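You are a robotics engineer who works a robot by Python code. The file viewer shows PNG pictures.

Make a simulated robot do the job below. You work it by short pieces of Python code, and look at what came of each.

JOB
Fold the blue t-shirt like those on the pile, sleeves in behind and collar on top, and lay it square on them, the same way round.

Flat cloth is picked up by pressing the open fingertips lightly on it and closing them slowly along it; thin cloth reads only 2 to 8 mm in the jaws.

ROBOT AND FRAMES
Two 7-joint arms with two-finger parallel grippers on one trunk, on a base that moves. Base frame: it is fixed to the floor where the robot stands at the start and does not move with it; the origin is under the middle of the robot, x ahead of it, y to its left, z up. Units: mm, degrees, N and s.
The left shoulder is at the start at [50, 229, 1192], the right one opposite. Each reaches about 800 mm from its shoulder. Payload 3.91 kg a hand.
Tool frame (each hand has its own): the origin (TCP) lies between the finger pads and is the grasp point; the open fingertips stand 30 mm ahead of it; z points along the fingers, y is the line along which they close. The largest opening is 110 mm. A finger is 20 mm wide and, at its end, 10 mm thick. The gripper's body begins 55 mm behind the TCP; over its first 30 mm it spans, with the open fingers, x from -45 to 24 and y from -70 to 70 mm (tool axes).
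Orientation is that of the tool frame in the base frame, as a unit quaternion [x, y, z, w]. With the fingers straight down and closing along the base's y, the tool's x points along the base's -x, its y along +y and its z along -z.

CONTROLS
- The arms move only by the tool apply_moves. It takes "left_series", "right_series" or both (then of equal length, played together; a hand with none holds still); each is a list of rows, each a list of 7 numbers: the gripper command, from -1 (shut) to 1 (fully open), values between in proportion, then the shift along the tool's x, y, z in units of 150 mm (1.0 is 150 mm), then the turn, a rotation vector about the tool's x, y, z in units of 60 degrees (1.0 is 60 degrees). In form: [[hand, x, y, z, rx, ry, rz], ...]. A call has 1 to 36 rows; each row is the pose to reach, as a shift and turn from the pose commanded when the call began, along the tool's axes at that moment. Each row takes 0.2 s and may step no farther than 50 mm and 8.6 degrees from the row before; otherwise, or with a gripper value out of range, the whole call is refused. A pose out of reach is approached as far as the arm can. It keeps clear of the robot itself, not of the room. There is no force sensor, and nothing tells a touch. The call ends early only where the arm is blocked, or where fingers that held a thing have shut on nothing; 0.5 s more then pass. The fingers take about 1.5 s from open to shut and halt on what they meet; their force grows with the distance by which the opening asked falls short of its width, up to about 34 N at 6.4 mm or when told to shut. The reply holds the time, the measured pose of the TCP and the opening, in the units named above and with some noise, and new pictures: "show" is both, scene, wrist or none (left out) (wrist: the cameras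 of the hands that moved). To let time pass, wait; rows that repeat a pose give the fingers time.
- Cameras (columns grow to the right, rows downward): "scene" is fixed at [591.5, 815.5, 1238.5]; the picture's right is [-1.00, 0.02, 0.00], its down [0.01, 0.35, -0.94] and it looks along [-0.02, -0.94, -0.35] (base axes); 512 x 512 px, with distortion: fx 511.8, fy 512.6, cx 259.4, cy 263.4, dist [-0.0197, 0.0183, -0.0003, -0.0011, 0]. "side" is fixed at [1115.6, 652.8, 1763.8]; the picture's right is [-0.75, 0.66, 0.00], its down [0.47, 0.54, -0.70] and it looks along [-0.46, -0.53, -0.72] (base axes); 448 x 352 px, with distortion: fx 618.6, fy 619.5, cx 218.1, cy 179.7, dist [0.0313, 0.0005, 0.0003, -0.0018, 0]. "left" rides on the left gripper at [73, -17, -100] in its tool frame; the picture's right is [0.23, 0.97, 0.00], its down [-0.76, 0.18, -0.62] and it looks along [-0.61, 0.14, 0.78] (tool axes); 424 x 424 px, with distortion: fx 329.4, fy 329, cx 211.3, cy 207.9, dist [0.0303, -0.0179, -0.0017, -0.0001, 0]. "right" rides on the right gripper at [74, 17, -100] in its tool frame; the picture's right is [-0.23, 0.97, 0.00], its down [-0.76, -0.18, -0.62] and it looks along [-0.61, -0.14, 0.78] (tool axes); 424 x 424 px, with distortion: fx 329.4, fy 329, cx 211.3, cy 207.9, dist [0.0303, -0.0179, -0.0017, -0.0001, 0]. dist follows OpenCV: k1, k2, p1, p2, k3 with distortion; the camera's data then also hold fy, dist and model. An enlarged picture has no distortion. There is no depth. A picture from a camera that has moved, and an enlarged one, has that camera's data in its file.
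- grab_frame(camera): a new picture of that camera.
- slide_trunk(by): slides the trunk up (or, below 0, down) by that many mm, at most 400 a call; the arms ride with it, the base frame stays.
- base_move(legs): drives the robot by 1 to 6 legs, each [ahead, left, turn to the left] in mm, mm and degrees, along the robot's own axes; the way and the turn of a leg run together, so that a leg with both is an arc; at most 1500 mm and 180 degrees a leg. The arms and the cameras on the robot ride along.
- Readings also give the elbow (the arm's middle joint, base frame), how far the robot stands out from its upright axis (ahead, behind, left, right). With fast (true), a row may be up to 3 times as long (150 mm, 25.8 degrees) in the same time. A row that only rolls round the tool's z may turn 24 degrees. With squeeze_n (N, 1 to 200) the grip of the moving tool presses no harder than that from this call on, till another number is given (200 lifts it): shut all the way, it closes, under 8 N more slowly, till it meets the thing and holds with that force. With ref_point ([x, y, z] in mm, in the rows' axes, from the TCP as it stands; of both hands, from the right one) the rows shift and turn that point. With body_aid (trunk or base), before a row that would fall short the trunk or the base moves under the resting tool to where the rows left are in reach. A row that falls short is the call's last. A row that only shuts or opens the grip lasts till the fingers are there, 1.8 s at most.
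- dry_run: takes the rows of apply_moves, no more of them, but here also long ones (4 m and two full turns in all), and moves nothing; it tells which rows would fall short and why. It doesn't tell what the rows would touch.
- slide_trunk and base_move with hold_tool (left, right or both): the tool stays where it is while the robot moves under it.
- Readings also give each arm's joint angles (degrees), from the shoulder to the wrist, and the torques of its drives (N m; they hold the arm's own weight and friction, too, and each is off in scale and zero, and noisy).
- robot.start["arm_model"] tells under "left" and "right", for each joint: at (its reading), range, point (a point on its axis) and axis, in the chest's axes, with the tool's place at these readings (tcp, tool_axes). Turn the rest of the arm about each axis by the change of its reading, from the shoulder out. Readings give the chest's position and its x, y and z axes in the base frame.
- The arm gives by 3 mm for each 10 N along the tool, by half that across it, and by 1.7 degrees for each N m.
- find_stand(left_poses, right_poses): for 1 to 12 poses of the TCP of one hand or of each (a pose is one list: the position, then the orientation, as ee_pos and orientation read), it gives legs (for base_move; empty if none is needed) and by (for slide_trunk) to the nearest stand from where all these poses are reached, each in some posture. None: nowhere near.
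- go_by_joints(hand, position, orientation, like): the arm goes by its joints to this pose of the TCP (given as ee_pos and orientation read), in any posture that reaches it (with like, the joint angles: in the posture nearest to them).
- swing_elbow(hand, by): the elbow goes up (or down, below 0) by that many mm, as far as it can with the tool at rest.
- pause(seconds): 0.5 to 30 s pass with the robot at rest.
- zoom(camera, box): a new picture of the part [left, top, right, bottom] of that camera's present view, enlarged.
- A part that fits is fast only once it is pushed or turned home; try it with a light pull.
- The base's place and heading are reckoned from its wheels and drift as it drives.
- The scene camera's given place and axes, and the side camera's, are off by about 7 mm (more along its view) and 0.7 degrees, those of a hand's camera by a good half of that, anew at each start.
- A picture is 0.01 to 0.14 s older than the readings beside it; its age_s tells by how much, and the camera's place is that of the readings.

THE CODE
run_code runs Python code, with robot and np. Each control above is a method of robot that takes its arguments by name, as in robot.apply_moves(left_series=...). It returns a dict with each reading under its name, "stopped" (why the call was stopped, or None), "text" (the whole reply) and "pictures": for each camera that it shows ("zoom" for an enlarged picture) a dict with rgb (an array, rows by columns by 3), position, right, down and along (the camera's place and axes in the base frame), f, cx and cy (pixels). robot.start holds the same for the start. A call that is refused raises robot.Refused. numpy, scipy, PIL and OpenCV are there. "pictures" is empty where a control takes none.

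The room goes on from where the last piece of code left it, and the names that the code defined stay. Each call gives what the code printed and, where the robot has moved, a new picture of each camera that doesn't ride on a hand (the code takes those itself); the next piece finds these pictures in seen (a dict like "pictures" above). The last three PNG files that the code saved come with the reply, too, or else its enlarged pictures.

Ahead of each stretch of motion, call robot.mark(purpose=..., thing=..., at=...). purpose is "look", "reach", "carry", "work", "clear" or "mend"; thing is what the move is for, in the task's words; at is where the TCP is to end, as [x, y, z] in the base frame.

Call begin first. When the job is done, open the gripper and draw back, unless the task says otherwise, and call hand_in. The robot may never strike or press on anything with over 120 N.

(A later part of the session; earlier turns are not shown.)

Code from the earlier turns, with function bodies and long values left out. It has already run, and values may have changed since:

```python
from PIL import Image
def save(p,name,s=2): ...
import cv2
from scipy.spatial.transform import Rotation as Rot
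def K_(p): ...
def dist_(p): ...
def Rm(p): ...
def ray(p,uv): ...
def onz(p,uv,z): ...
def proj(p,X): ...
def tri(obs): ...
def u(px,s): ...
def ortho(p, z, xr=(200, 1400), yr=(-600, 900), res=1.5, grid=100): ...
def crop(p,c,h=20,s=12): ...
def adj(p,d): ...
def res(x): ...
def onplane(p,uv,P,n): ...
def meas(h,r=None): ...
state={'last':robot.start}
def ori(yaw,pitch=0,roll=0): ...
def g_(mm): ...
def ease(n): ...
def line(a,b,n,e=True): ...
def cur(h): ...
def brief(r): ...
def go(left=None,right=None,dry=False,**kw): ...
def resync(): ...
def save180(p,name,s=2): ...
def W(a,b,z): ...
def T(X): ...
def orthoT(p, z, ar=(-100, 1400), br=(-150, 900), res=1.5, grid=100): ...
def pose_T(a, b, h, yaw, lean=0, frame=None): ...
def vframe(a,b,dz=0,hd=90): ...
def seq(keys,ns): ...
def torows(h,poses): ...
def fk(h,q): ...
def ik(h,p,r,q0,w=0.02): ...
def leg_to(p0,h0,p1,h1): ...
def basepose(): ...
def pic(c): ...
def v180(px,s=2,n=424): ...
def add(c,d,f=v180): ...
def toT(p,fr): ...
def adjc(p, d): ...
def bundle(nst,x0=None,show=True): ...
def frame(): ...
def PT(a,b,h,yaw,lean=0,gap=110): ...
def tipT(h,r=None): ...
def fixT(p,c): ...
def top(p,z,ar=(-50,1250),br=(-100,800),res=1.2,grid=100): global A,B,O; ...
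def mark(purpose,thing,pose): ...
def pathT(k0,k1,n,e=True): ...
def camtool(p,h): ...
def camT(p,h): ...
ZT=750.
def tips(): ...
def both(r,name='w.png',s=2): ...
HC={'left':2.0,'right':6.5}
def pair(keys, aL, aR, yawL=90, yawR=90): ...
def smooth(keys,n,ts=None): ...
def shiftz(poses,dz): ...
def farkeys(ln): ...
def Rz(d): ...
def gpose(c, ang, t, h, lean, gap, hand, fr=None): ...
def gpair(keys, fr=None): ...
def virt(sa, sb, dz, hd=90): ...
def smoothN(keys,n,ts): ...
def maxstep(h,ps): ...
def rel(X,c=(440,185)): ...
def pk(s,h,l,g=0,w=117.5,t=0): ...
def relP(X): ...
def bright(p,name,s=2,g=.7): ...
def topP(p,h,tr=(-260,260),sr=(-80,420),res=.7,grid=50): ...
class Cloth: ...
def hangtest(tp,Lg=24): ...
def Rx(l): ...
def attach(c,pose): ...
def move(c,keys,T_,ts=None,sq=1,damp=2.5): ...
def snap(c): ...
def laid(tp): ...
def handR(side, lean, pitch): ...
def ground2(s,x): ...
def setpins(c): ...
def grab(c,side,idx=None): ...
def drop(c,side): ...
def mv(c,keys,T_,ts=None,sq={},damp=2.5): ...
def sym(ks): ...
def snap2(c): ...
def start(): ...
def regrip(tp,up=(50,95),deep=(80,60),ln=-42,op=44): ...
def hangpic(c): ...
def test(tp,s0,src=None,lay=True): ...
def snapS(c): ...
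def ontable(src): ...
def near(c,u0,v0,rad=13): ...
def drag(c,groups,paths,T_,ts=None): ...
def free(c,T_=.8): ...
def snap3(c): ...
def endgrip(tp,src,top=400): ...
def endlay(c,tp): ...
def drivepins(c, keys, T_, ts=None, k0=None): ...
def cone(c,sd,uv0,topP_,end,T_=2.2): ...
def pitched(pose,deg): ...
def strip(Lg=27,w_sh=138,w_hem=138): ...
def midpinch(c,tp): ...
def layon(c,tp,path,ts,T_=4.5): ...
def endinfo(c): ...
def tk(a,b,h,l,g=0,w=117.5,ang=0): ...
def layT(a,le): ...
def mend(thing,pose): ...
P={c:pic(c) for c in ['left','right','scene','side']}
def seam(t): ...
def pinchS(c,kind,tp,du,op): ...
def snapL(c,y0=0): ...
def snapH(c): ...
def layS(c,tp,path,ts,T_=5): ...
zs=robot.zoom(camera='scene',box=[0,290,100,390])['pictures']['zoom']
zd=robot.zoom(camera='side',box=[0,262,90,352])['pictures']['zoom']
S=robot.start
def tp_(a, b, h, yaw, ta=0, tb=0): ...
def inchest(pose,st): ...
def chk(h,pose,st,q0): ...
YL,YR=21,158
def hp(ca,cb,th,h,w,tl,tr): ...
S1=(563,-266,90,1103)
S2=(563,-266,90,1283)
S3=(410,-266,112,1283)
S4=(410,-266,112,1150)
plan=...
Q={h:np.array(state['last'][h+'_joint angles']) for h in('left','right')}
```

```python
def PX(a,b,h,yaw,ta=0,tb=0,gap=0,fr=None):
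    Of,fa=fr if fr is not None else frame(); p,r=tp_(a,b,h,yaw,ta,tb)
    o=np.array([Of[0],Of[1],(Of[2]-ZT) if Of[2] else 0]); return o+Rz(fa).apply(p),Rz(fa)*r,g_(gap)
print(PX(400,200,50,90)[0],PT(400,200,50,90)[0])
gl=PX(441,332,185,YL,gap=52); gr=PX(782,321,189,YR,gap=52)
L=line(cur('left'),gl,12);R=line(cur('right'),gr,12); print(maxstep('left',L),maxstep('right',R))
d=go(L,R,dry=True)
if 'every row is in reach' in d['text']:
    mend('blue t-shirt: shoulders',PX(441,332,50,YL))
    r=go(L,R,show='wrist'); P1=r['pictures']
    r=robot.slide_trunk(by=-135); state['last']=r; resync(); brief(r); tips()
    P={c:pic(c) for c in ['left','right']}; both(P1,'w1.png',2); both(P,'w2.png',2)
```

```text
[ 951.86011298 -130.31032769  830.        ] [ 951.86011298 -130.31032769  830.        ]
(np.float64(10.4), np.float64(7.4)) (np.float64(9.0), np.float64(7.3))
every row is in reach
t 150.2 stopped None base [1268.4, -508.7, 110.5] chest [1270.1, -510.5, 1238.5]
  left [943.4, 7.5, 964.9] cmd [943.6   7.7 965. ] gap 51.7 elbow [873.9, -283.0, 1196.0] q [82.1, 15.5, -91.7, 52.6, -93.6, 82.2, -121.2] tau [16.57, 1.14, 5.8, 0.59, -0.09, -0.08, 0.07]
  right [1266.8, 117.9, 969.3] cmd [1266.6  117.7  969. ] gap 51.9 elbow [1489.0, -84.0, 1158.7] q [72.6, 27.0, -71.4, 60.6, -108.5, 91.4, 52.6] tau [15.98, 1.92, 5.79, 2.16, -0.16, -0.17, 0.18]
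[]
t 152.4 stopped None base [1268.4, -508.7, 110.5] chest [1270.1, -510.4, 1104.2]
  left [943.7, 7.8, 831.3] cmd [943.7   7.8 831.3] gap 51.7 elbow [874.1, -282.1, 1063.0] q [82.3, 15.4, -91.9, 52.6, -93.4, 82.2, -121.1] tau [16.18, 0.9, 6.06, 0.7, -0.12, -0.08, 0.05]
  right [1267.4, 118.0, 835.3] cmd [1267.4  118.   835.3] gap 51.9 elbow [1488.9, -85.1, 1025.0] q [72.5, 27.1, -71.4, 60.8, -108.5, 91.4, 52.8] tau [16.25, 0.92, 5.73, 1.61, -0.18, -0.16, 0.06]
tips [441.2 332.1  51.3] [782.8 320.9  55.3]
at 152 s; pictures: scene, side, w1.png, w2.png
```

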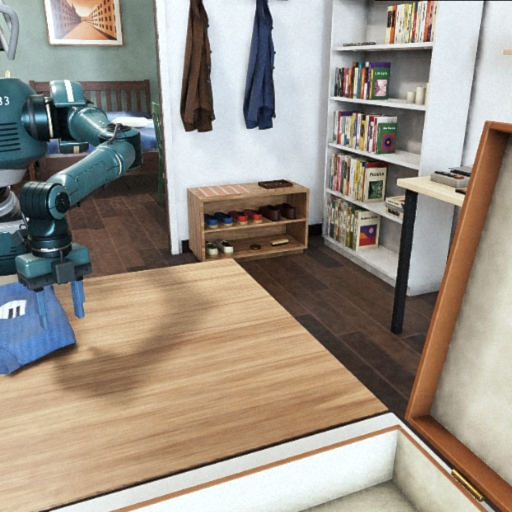

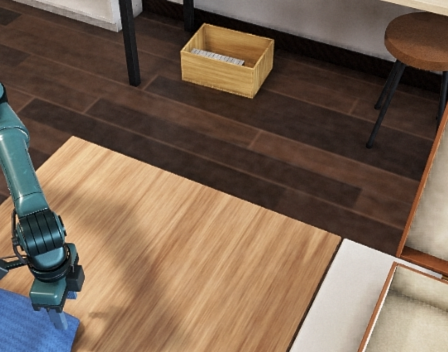

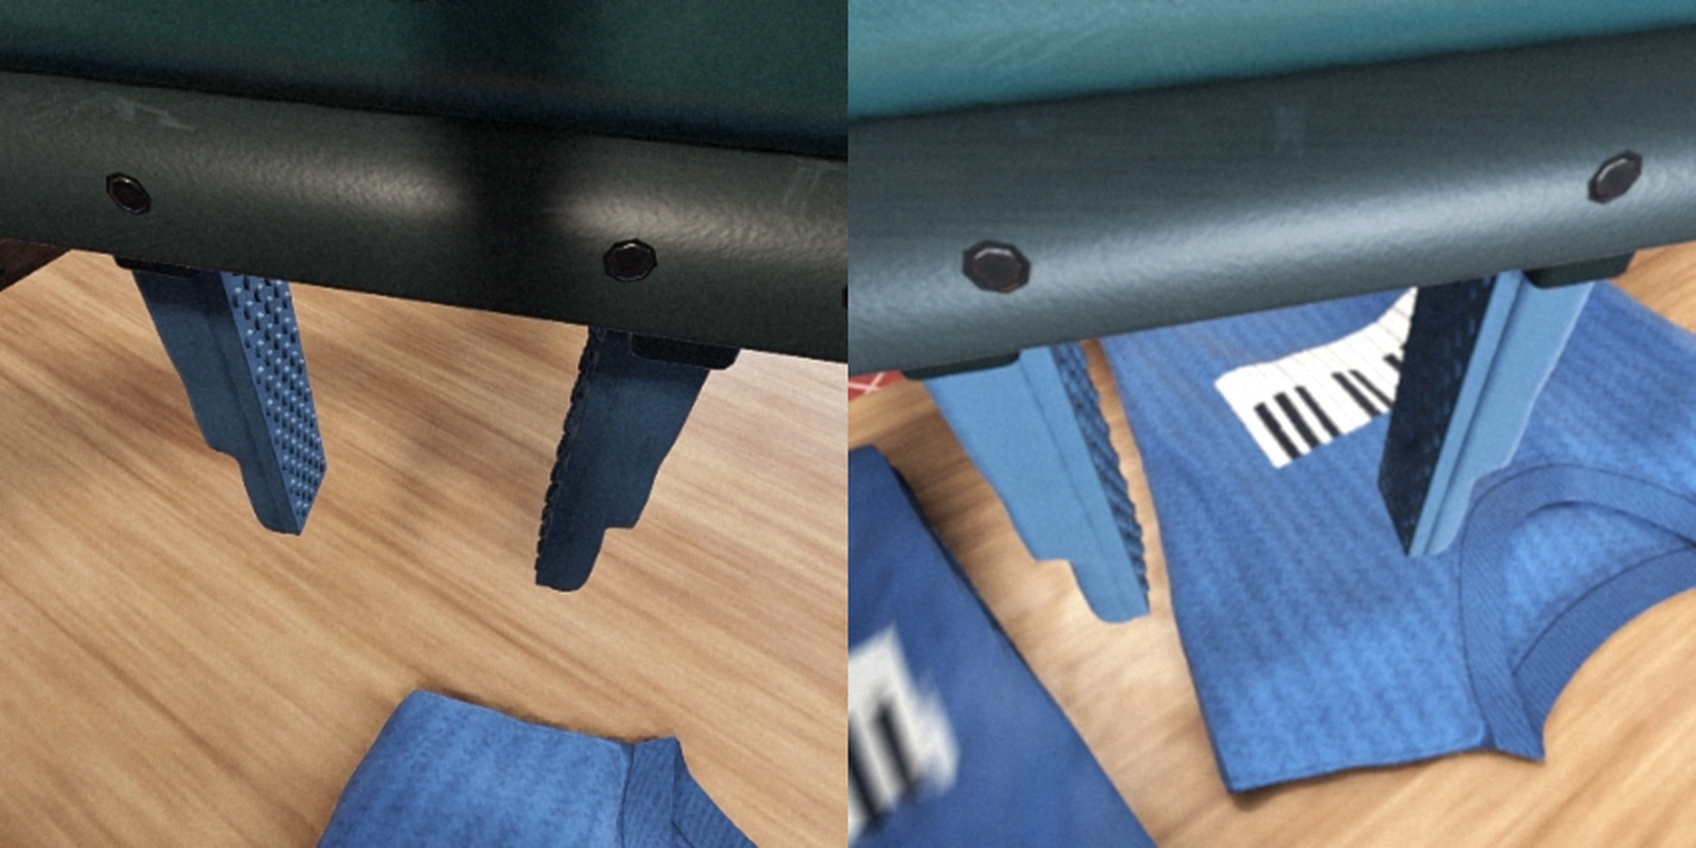

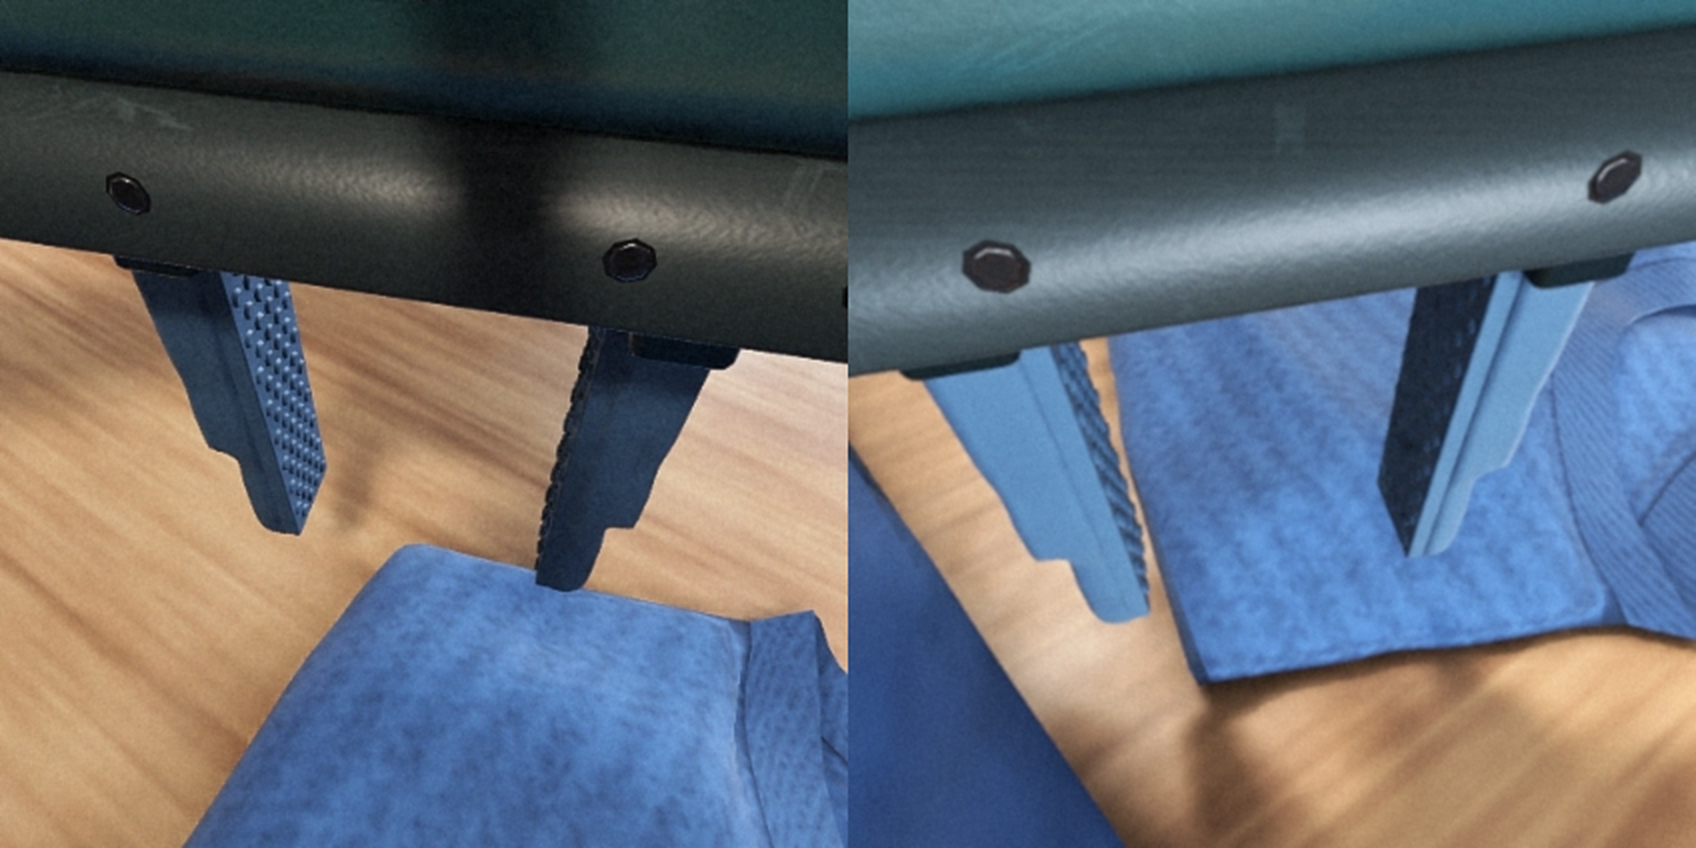

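```python
def px(x,y): return (423.5-(x%848+.5)/2,423.5-(y+.5)/2)
for h,pp in [('left',[((418,690),(405,546)),((636,742),(750,622)),((678,738),(812,611))]),('right',[((1232,792),(1205,683)),((1490,748),(1620,625))])]:
    for a_,b_ in pp:
        X,e=tri([(camT(P1[h],h),px(*a_)),(camT(P[h],h),px(*b_))]); print(h,X.round(1),e)
def overlay(im,ar,br,res,a,b,yaw,gap,col=(255,255,0)):
    im=np.ascontiguousarray(im)
    for s_ in(-1,1):
        q=np.array([[s_*gap/2,-10,0],[s_*(gap/2+10),-10,0],[s_*(gap/2+10),10,0],[s_*gap/2,10,0]]); q=Rz(yaw).apply(q)[:,:2]+[a,b]
        cv2.polylines(im,[np.c_[(q[:,0]-ar[0])/res,(br[1]-q[:,1])/res].astype(np.int32)],True,col,1)
    return im
i1=overlay(top(camT(P['left'],'left'),ZT+10,(380,560),(240,400),.25,20),(380,560),(240,400),.25,441,332,YL,52)
i2=overlay(top(camT(P['right'],'right'),ZT+16,(680,860),(240,400),.25,20),(680,860),(240,400),.25,782,321,YR,52)
Image.fromarray(np.hstack([i1,i2])).save('t3.png')
```

```text
left [428.2 345.1 758.7] [1.2, 1.2]
left [519.3 384.1 748.7] [0.2, 0.2]
left [532.9 395.3 751.5] [0.9, 0.9]
right [804.9 321.1 759.6] [0.4, 0.4]
right [707.2 370.1 756.8] [0.7, 0.7]
at 152 s; pictures: t3.png
```

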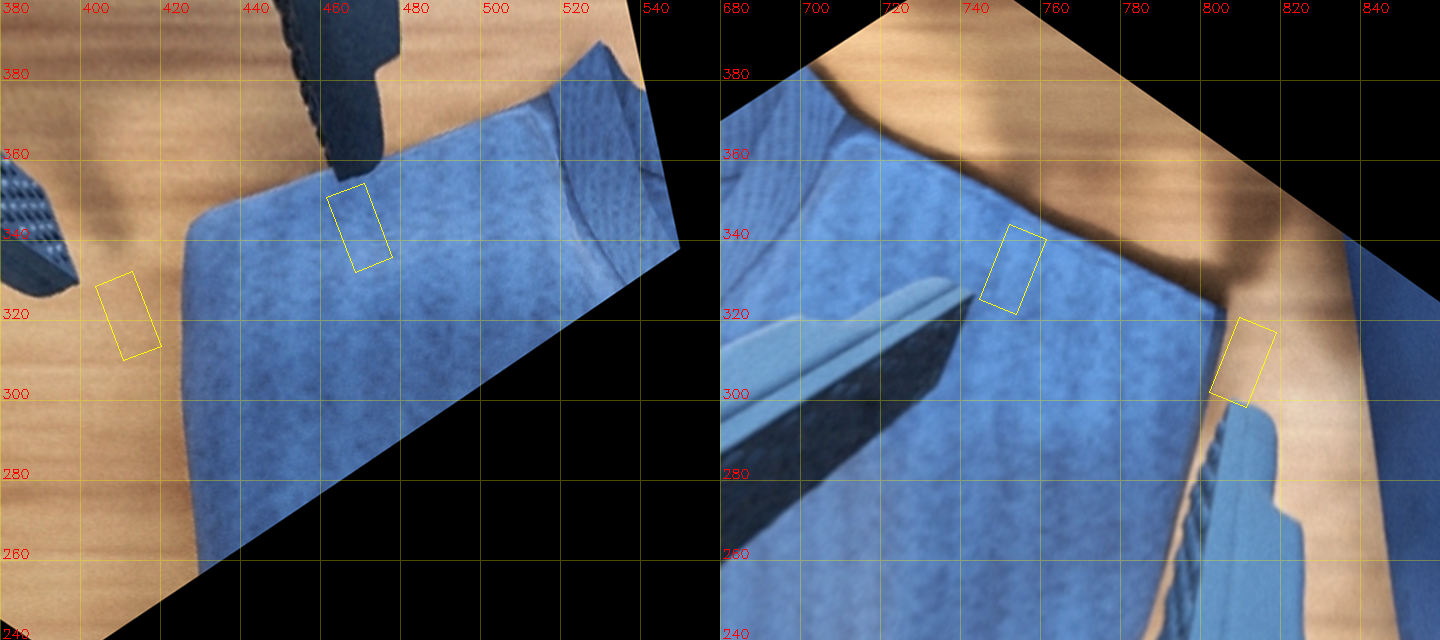

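```python
AL,AR=np.array([442.,337]),np.array([783.,316.5])
hl,hr=HC['left']-1.0,HC['right']-1.0
L=line(cur('left'),PX(*AL,18,YL,gap=52),3)+line(PX(*AL,18,YL,gap=52),PX(*AL,hl,YL,gap=52),3)
R=line(cur('right'),PX(*AR,22,YR,gap=52),3)+line(PX(*AR,22,YR,gap=52),PX(*AR,hr,YR,gap=52),3)
d=go(L,R,dry=True)
if 'every row is in reach' in d['text']:
    mend('blue t-shirt: shoulders',L[-1]); r=go(L,R,show='wrist'); tips(); both(r,'w3.png',2)
```

```text
every row is in reach
t 154.1 stopped None base [1268.4, -508.7, 110.5] chest [1270.5, -511.2, 1104.4]
  left [942.7, 12.2, 782.4] cmd [942.8  12.7 781. ] gap 51.7 elbow [894.1, -275.8, 1037.9] q [77.7, 11.4, -93.2, 44.4, -94.7, 77.9, -125.2] tau [14.48, 1.01, 4.6, 1.24, -0.15, -0.1, 0.08]
  right [1268.3, 113.5, 787.9] cmd [1269.1  113.8  785.5] gap 51.7 elbow [1488.0, -90.9, 1004.0] q [68.3, 26.4, -72.7, 59.1, -110.3, 85.9, 51.9] tau [12.41, 1.75, 4.67, 1.91, 0.07, -0.05, 0.19]
[]
tips [441.5 336.5   2.4] [782.1 316.7   7.9]
at 154 s; pictures: scene, side, w3.png
```

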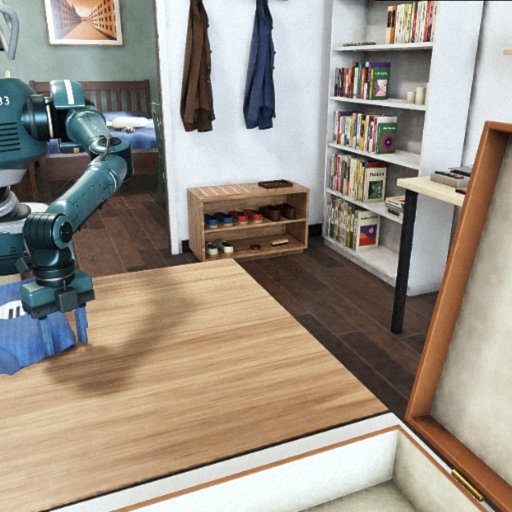

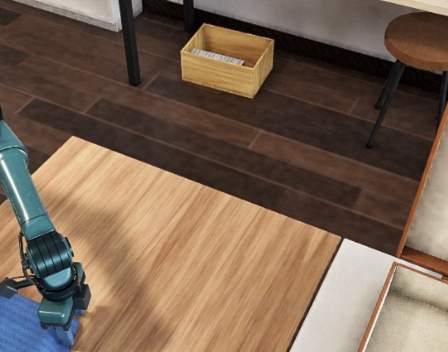

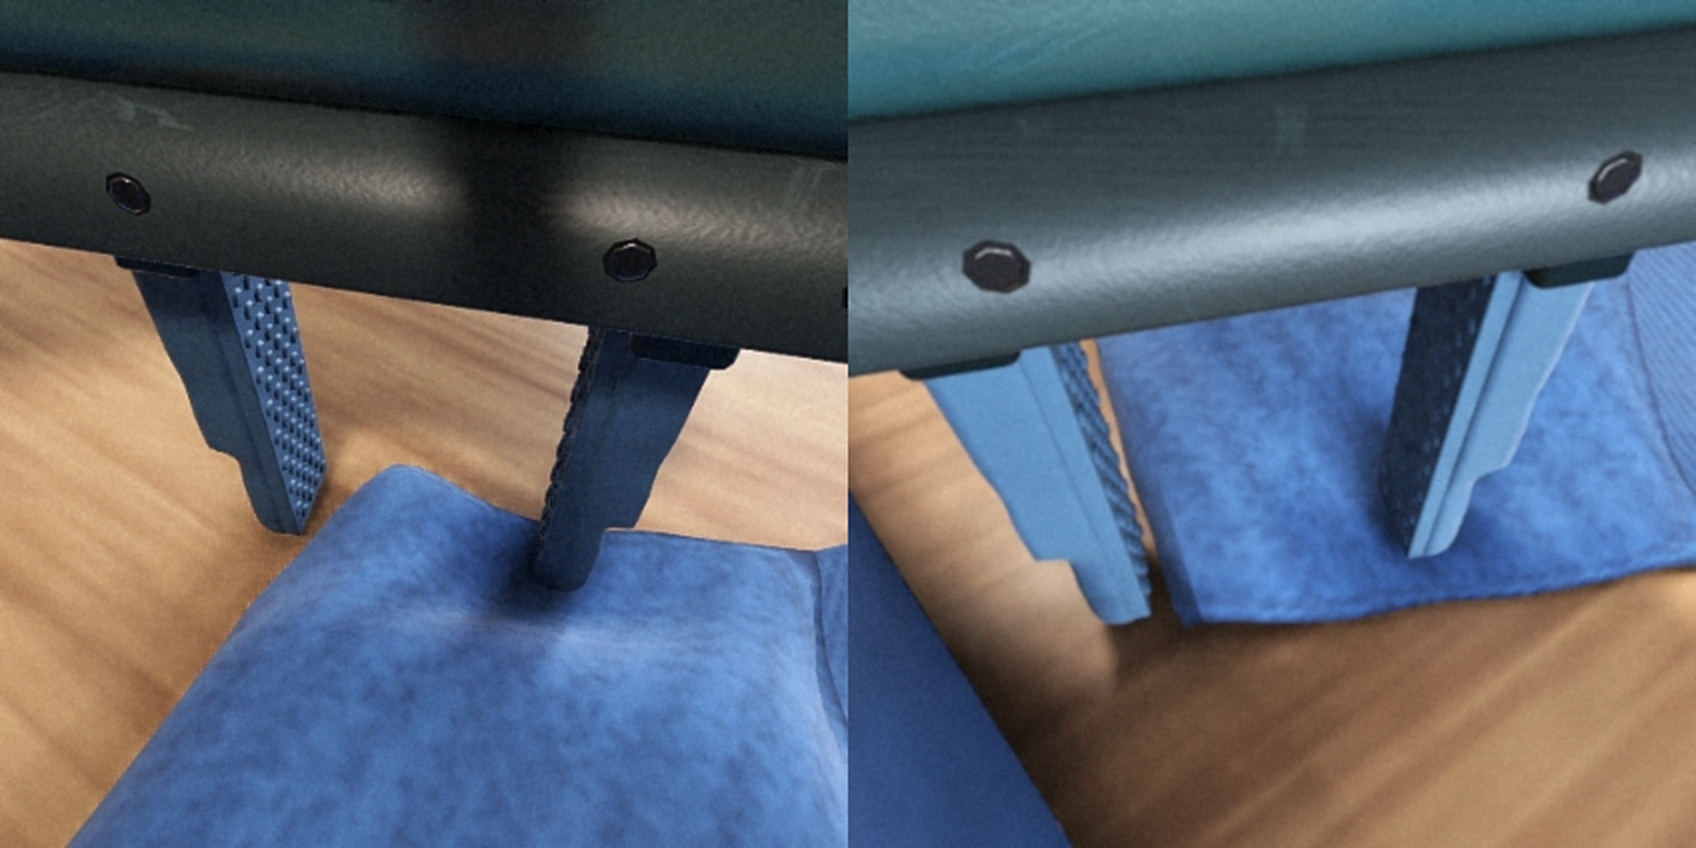

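```python
dL=Rz(YL).apply([1,0,0])[:2]; dR=Rz(YR).apply([1,0,0])[:2]
gs=[45,38,31,24,17,9,0,0]; sh=[3,6.3,9.5,12.7,16,19,21,21]
L=[PX(*(AL+dL*s),hl,YL,gap=g) for g,s in zip(gs,sh)]; R=[PX(*(AR+dR*s),hr+.5,YR,gap=g) for g,s in zip(gs,sh)]
mend('blue t-shirt: pinch the shoulders',L[-1]); r=go(L,R,show='wrist'); tips(); both(r,'w4.png',2)
```

```text
t 156.5 stopped None base [1268.4, -508.7, 110.5] chest [1270.4, -511.0, 1104.2]
  left [957.5, 25.7, 782.0] cmd [958.5  26.7 781. ] gap 3.9 elbow [918.1, -264.0, 1036.9] q [77.6, 6.5, -92.9, 37.7, -94.4, 77.8, -126.8] tau [15.12, 0.31, 4.36, 0.98, -0.01, -0.16, 0.05]
  right [1247.3, 114.2, 787.2] cmd [1248.1  114.3  786. ] gap 4.4 elbow [1467.1, -90.0, 1005.0] q [69.1, 22.7, -73.1, 55.4, -110.6, 85.7, 51.8] tau [14.24, 1.38, 4.51, 2.08, -0.05, -0.21, 0.18]
[]
tips [460.2 344.    2. ] [762.7 324.7   7.2]
at 157 s; pictures: scene, side, w4.png
```

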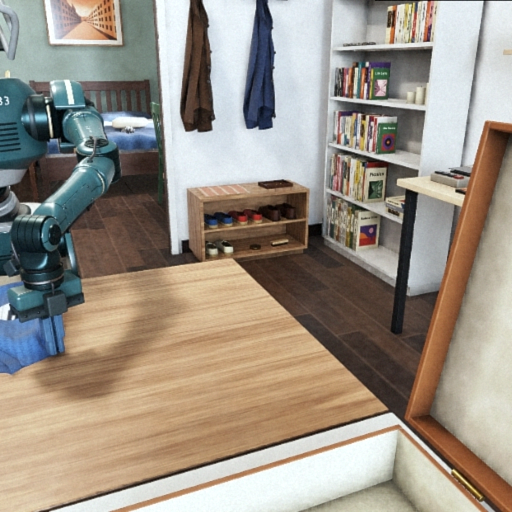

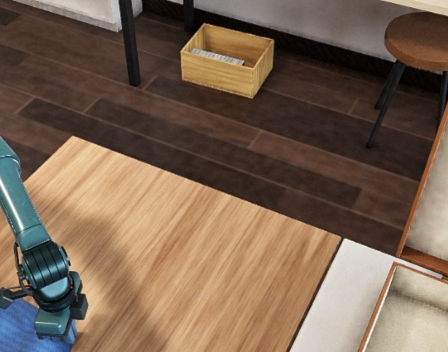

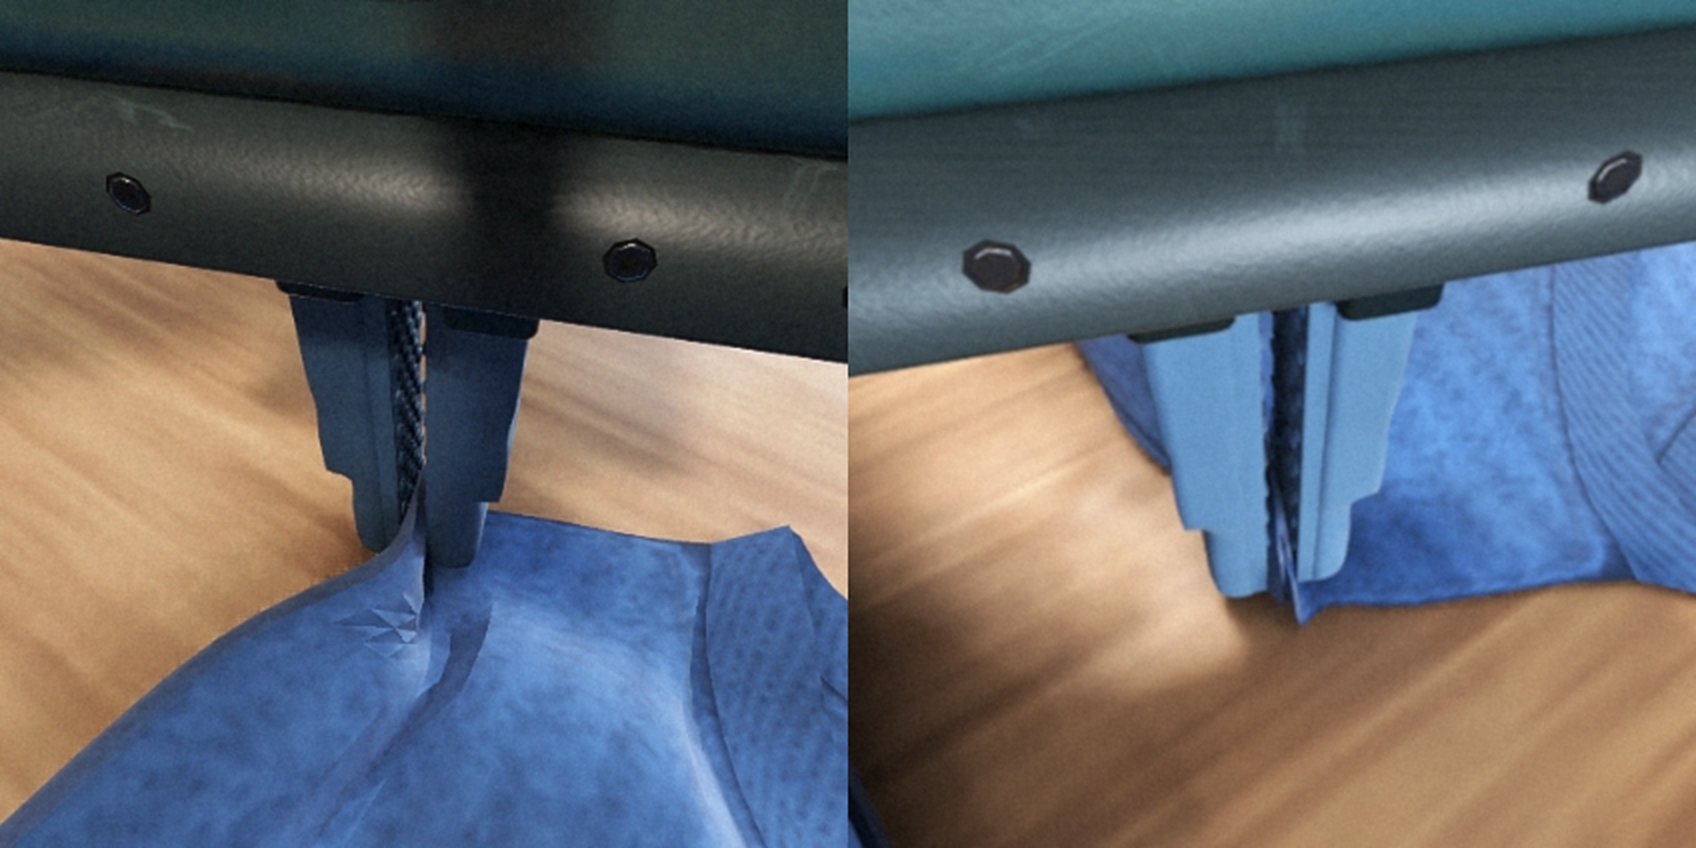

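```python
TH0=-3.65
def hq(k,fr=None,gap=0):
    # k: ca,cb,theta,h,halfwidth, left tilt(a,b), right tilt(a,b)
    ca,cb,th,h,w,la,lb,ra,rb=k[:9]; g=k[9] if len(k)>9 else gap; d=Rz(th).apply([w,0,0])
    return PX(ca-d[0],cb-d[1],h+HC['left'],YL+th-TH0,la,lb,g,fr),PX(ca+d[0],cb+d[1],h+HC['right'],YR+th-TH0,ra,rb,g,fr)
def hpath(keys,n,ts,fr=None):
    K=smoothN(keys,n,ts); o=[hq(k,fr) for k in K]; return [p[0] for p in o],[p[1] for p in o]
L,R=hpath([(612,334.5,TH0,-1,151,0,0,0,0),(612,318,TH0,60,151,0,-3,0,-3),(613,240,-2,200,151,0,-10,0,-10)],11,[0,.3,1])
print(maxstep('left',L),maxstep('right',R)); d=go(L,R,dry=True)
if 'every row is in reach' in d['text']:
    mend('blue t-shirt: lift it open by the shoulders',L[-1]); r=go(L,R,show='wrist'); tips(); both(r,'w5.png',2)
    z=robot.zoom(camera='scene',box=[0,170,210,380])['pictures']['zoom']; Image.fromarray(z['rgb']).resize((1024,1024),Image.LANCZOS).save('z2.png')
```

```text
(np.float64(26.8), np.float64(1.2)) (np.float64(26.2), np.float64(1.2))
every row is in reach
t 160.2 stopped None base [1268.3, -508.7, 110.5] chest [1270.1, -510.3, 1102.8]
  left [995.6, -70.7, 980.4] cmd [995.8 -70.9 981.5] gap 3.9 elbow [815.0, -328.9, 1136.2] q [96.7, 29.4, -87.4, 93.4, -93.0, 91.7, -93.5] tau [14.4, 0.27, 7.89, -0.15, -0.17, 0.05, 0.03]
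  right [1281.2, 25.0, 985.1] cmd [1281.9   25.7  986. ] gap 4.4 elbow [1564.9, -90.1, 1075.9] q [81.9, 41.8, -66.5, 100.1, -101.6, 103.3, 73.8] tau [13.26, 1.24, 7.03, 0.22, -0.26, -0.15, 0.06]
[]
tips [461.8 245.5 200.9] [763.  234.3 205.5]
at 161 s; pictures: scene, side, w5.png, z2.png
```

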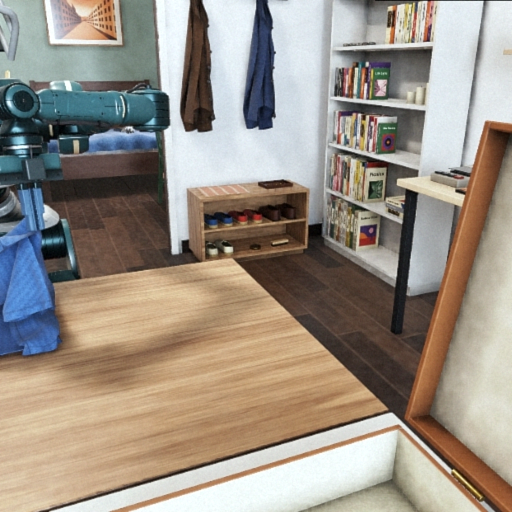

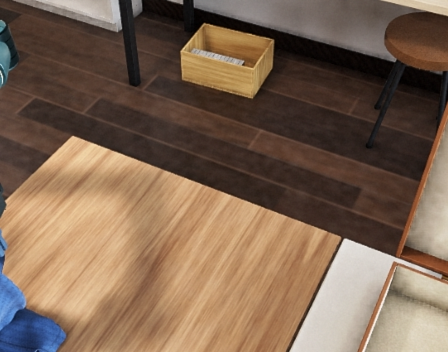

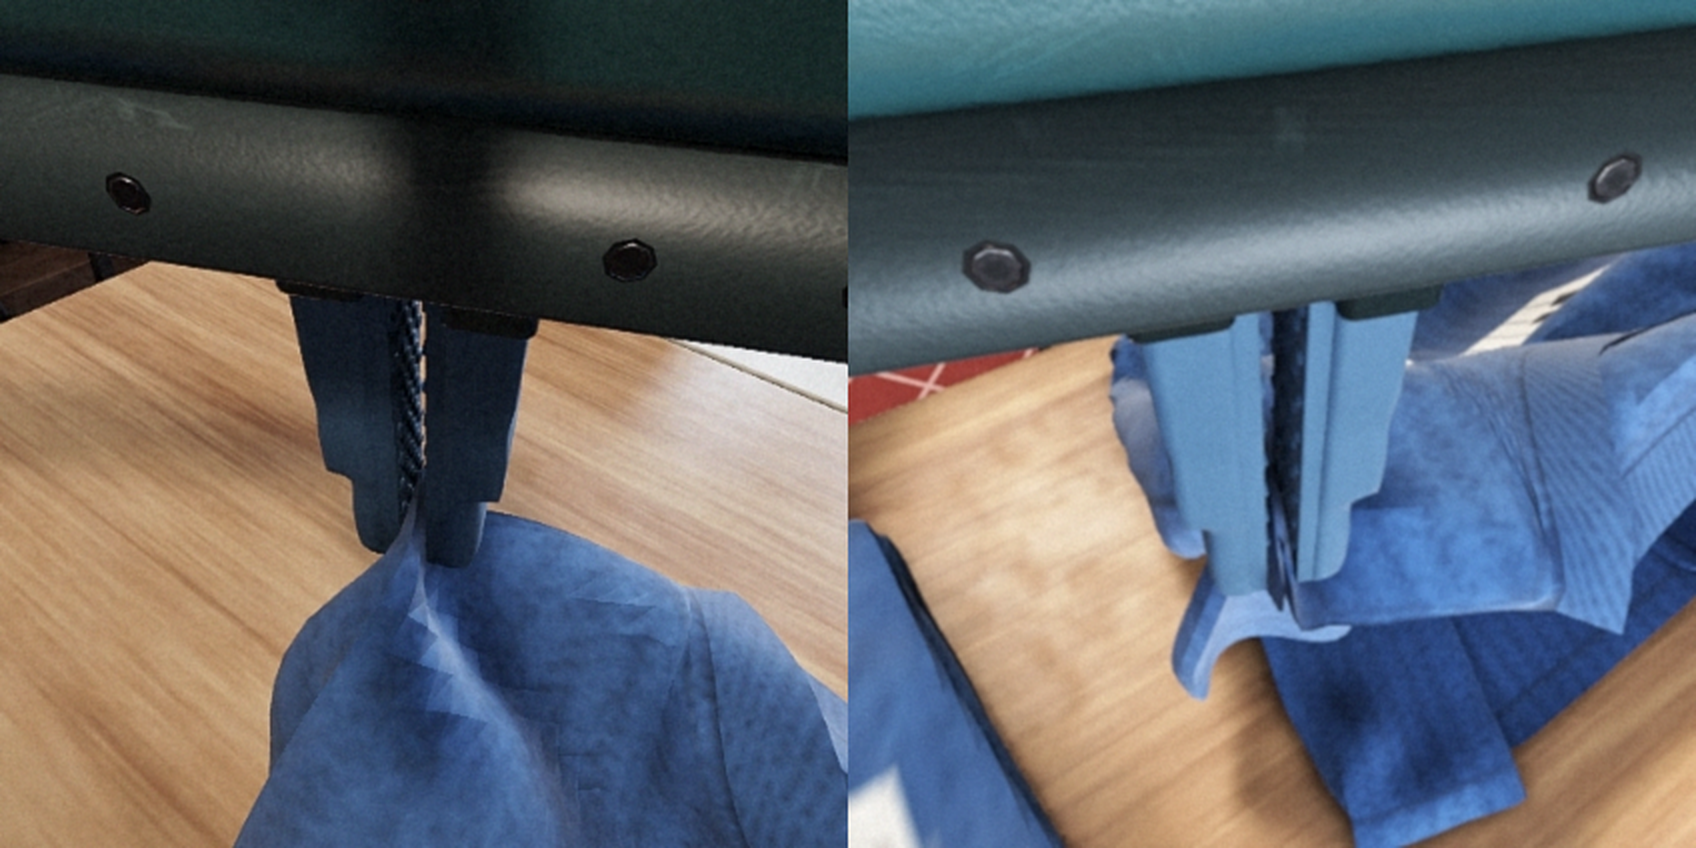

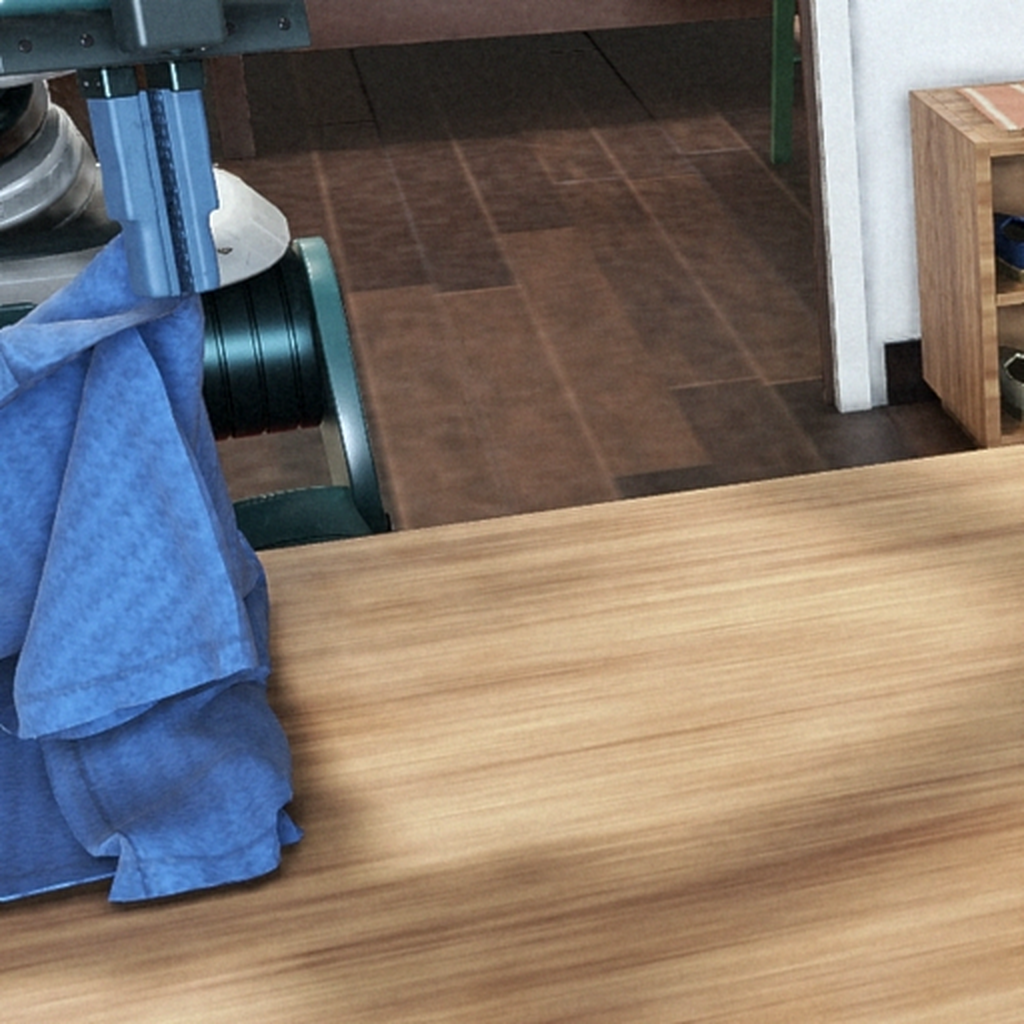

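```python
K2=[(613,240,-2,380,151,0,-10,0,-10),(600,215,0,560,151,-3,-22,0,-25),(592,205,14,675,151,-7,-28,0,-35),(640,205,45,695,151,-12,-25,0,-40),(720,208,75,695,151,-20,-18,4,-42),(785,210,90,680,151,-26,-15,6,-42)]
T2=[0,.2,.38,.6,.8,1]
K3=[K2[-1],(760,210,90,630,151,-20,-13,7,-40),(660,210,90,545,151,-10,-8,10,-36),(540,210,90,460,151,0,0,16,-32),(420,210,90,385,151,0,0,24,-32)]
T3=[0,.16,.45,.74,1]
fr=virt(563,-266,180,hd=89.8)
L2,R2=hpath(K2,12,T2,fr);L3,R3=hpath(K3,8,T3,fr)
d=go(L2+L3,R2+R3,dry=True)
Q={h:np.array(state['last'][h+'_joint angles']) for h in('left','right')}
for k in K2+K3[1:]:
    ca,cb,th,h_,w,la,lb,ra,rb=k; dd=Rz(th).apply([w,0,0]); o=[]
    for h,p in zip(('left','right'),(tp_(ca-dd[0],cb-dd[1],h_,YL+th-TH0,la,lb),tp_(ca+dd[0],cb+dd[1],h_,YR+th-TH0,ra,rb))):
        q,e,d_,pts=chk(h,p,S2,Q[h]); Q[h]=q; o.append(f'{h[0]} e{e} d{d_} q{q.round().astype(int).tolist()}')
    print(k[:4],' | '.join(o))
```

```text
every row is in reach
(613, 240, -2, 380) l e0.0 d447 q[96, 29, -87, 94, -93, 91, -93] | r e0.0 d418 q[81, 43, -66, 101, -102, 103, 74]
(600, 215, 0, 560) l e0.0 d431 q[113, 33, -77, 98, -86, 101, -89] | r e0.0 d409 q[100, 40, -59, 104, -97, 113, 77]
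(592, 205, 14, 675) l e0.0 d446 q[125, 33, -70, 94, -79, 107, -75] | r e0.0 d465 q[114, 32, -61, 88, -100, 113, 56]
(640, 205, 45, 695) l e0.0 d448 q[133, 23, -70, 93, -68, 103, -29] | r e0.0 d510 q[117, 29, -66, 74, -106, 103, 14]
(720, 208, 75, 695) l e0.0 d498 q[137, 3, -73, 79, -62, 92, 8] | r e0.0 d534 q[116, 28, -68, 66, -106, 95, -21]
(785, 210, 90, 680) l e0.0 d537 q[137, -11, -75, 64, -62, 84, 22] | r e0.0 d530 q[114, 33, -67, 67, -104, 92, -38]
(760, 210, 90, 630) l e0.0 d514 q[134, -8, -78, 73, -62, 84, 25] | r e0.0 d510 q[108, 34, -68, 75, -105, 90, -32]
(660, 210, 90, 545) l e0.0 d440 q[127, 6, -84, 95, -61, 85, 28] | r e0.0 d495 q[101, 26, -71, 79, -108, 85, -20]
(540, 210, 90, 460) l e0.0 d374 q[120, 21, -92, 112, -61, 88, 24] | r e0.0 d512 q[93, 13, -75, 74, -112, 77, -11]
(420, 210, 90, 385) l e0.0 d297 q[114, 45, -101, 129, -72, 85, 16] | r e0.0 d546 q[85, -3, -78, 61, -118, 63, -6]
at 161 s; pictures: scene, side
```

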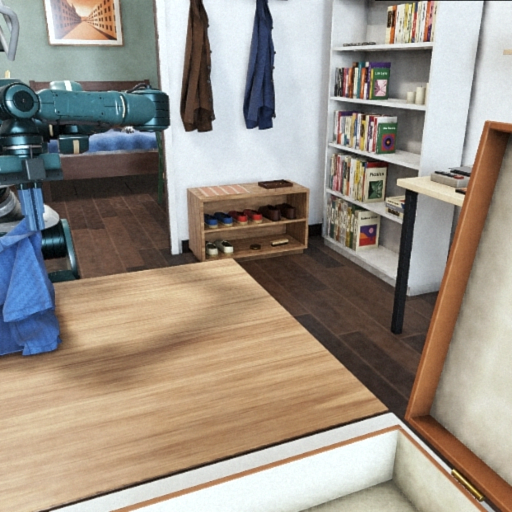

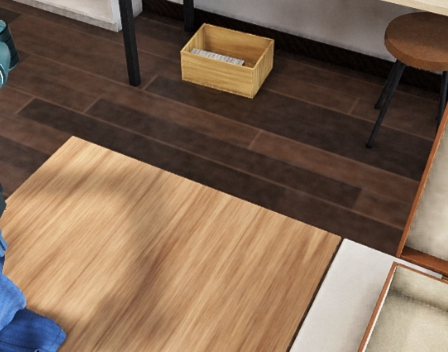

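```python
K2a=[(613,240,-2,380,151,0,-10,0,-10),(600,222,0,560,151,-3,-22,0,-25),(590,205,8,690,151,-7,-30,0,-37)]
mend('blue t-shirt: lift it open by the shoulders',hq(K2a[-1])[0])
r=robot.slide_trunk(by=180); state['last']=r; resync(); brief(r); tips()
L,R=hpath(K2a,15,[0,.55,1]); print(maxstep('left',L),maxstep('right',R)); d=go(L,R,dry=True)
if 'every row is in reach' in d['text']:
    r=go(L,R,show='wrist'); tips(); both(r,'w6.png',2)
    z=robot.zoom(camera='scene',box=[0,0,380,380])['pictures']['zoom']; Image.fromarray(z['rgb']).resize((1024,1024),Image.LANCZOS).save('z3.png')
```

```text
t 164.1 stopped None base [1268.3, -508.7, 110.5] chest [1269.9, -510.1, 1283.2]
  left [995.6, -70.3, 1159.7] cmd [ 995.6  -70.3 1159.7] gap 3.9 elbow [815.0, -328.9, 1318.1] q [97.0, 29.3, -87.9, 93.3, -92.7, 91.2, -93.5] tau [14.91, 0.31, 7.83, -0.15, -0.17, 0.08, 0.05]
  right [1281.3, 25.0, 1163.5] cmd [1281.3   25.  1163.5] gap 4.4 elbow [1564.8, -90.0, 1254.8] q [81.4, 41.8, -66.2, 100.2, -101.9, 103.3, 73.8] tau [14.21, 1.53, 7.19, 0.58, -0.14, -0.07, 0.13]
tips [461.9 245.9 380.1] [763.2 234.3 384. ]
(np.float64(27.3), np.float64(2.1)) (np.float64(26.9), np.float64(2.5))
every row is in reach
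t 167.8 stopped None base [1268.3, -508.7, 110.5] chest [1270.0, -510.4, 1282.4]
  left [996.6, -147.2, 1468.5] cmd [ 997.4 -146.2 1467.8] gap 3.9 elbow [824.1, -412.0, 1464.9] q [131.8, 33.6, -78.0, 89.7, -76.5, 102.5, -85.5] tau [9.89, -0.72, 6.13, -2.15, -0.53, -0.35, 0.05]
  right [1268.2, -4.2, 1471.2] cmd [1266.7   -3.1 1470.5] gap 4.4 elbow [1552.9, -136.2, 1448.1] q [128.3, 36.0, -76.4, 88.9, -89.3, 104.0, 63.2] tau [11.71, -0.2, 5.83, -2.08, -0.7, -0.59, 0.07]
[]
tips [439.5 183.4 692.8] [740.5 224.5 697.3]
at 169 s; pictures: scene, side, w6.png, z3.png
```

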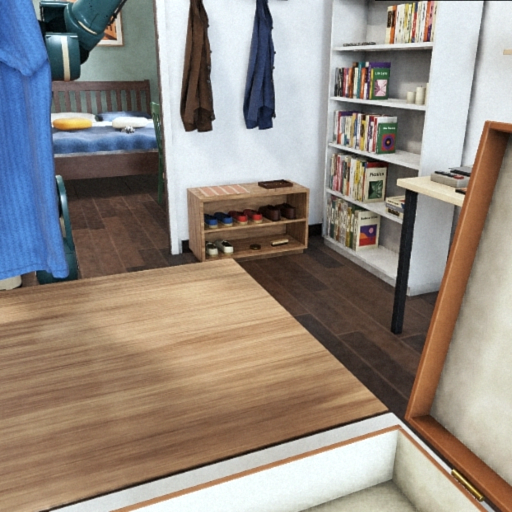

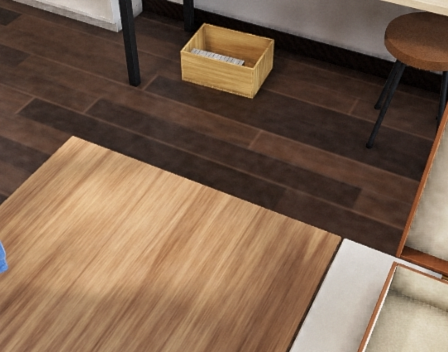

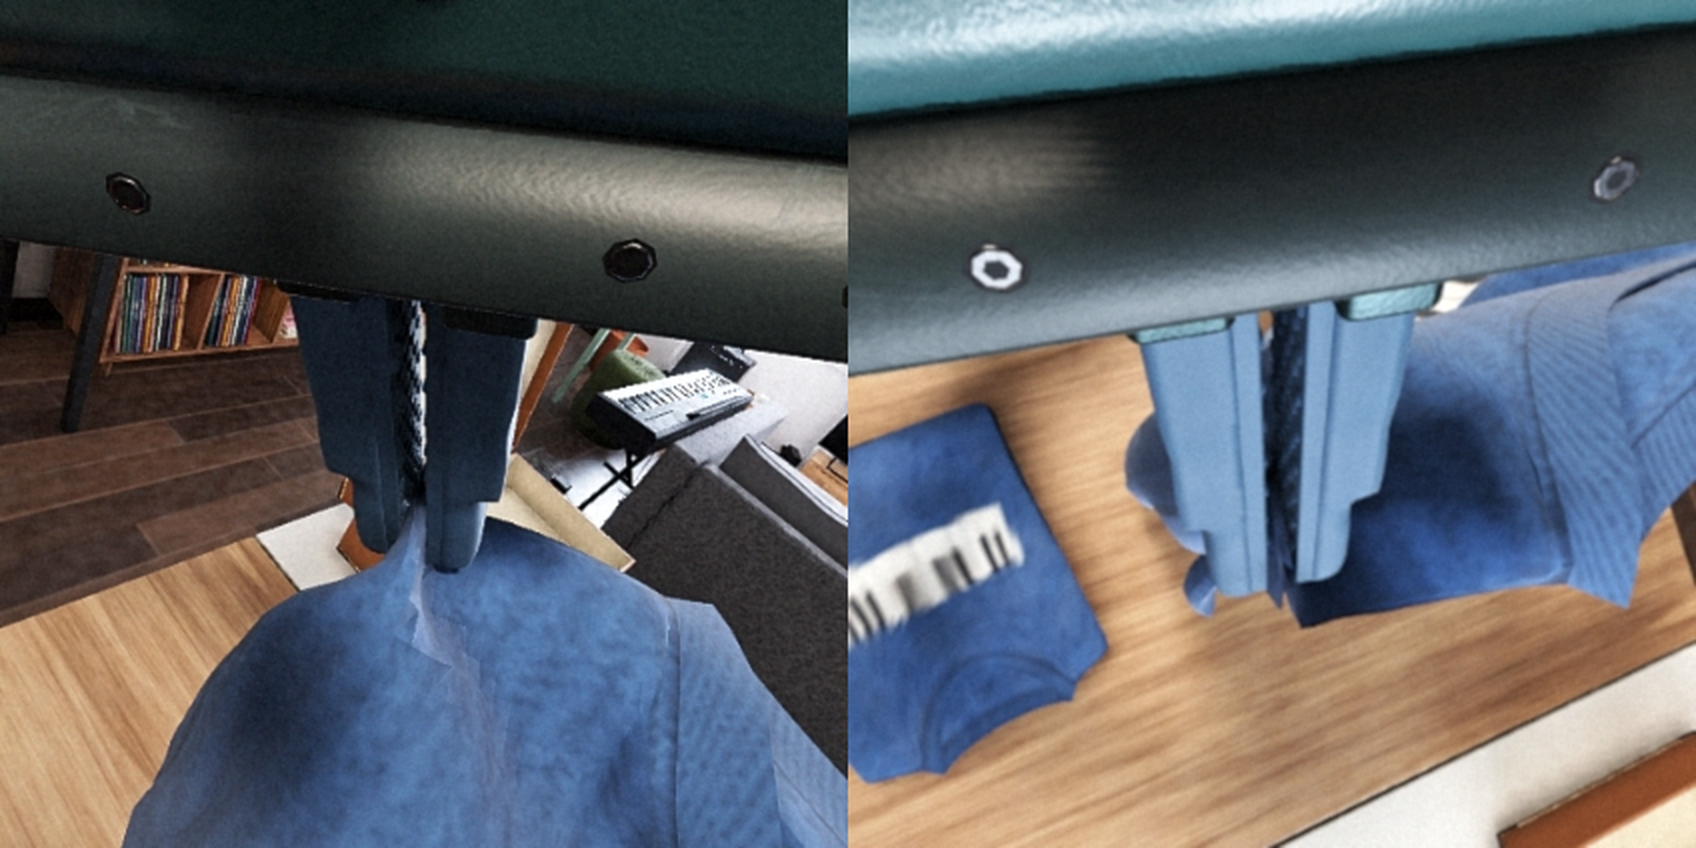

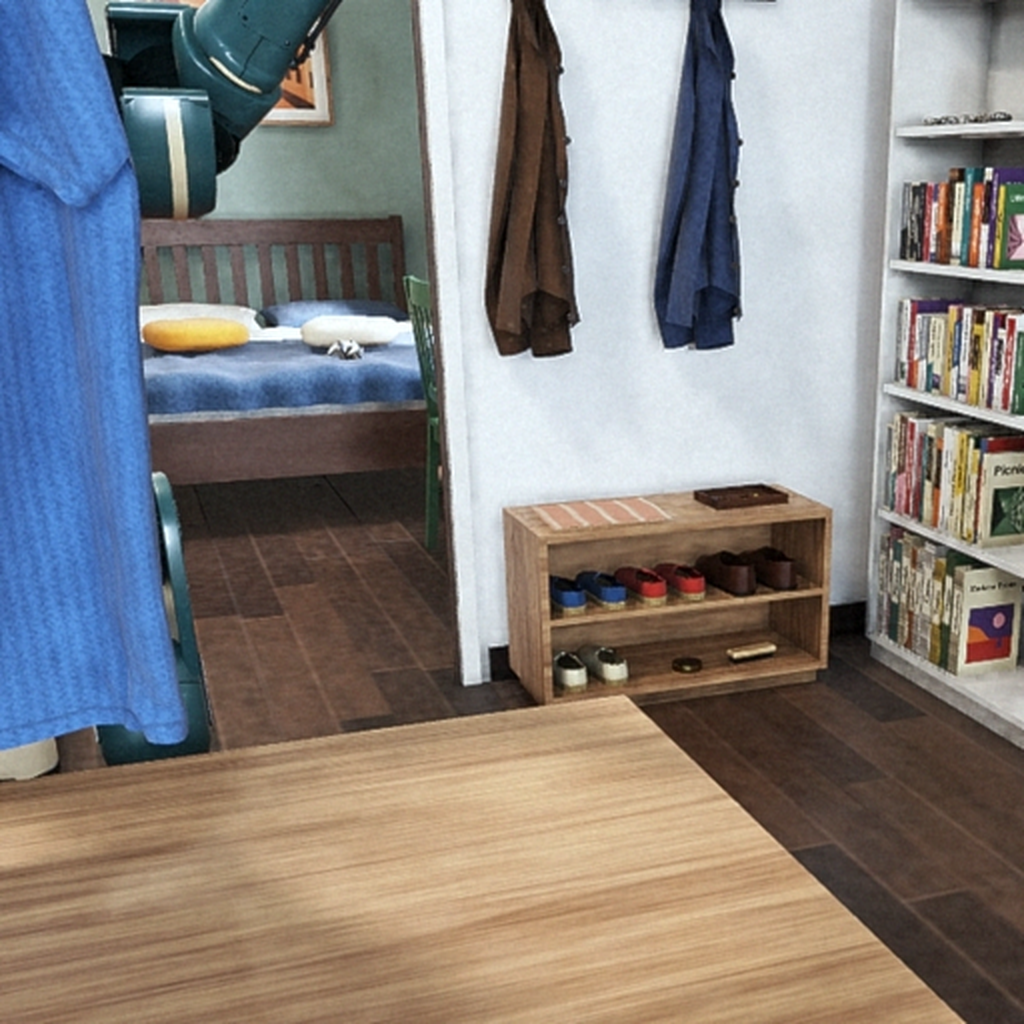

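```python
Ps={c:pic(c) for c in ['scene','side']}
zs=robot.zoom(camera='scene',box=[0,210,100,310])['pictures']['zoom']
zd=robot.zoom(camera='side',box=[0,220,90,290])['pictures']['zoom']
Image.fromarray(np.hstack([zs['rgb'],np.pad(zd['rgb'],((0,160),(0,0),(0,0)))])).resize((1920,1024),Image.LANCZOS).save('z4.png')
print(tri([(fixT(Ps['scene'],'scene'),(65,277)),(fixT(Ps['side'],'side'),(4,270))]))
o,d=ray(fixT(Ps['scene'],'scene'),(2,277)); 
for b in(160,200,240): print((o+d*(b-o[1])/d[1]).round())
print(o)
```

```text
(array([423.96895172, 177.86438639, 826.89962326]), [3.4, 3.4])
[536. 160. 840.]
[532. 200. 854.]
[528. 240. 869.]
[ 429.79346059 1207.85418269 1230.60410784]
at 170 s; pictures: z4.png
```

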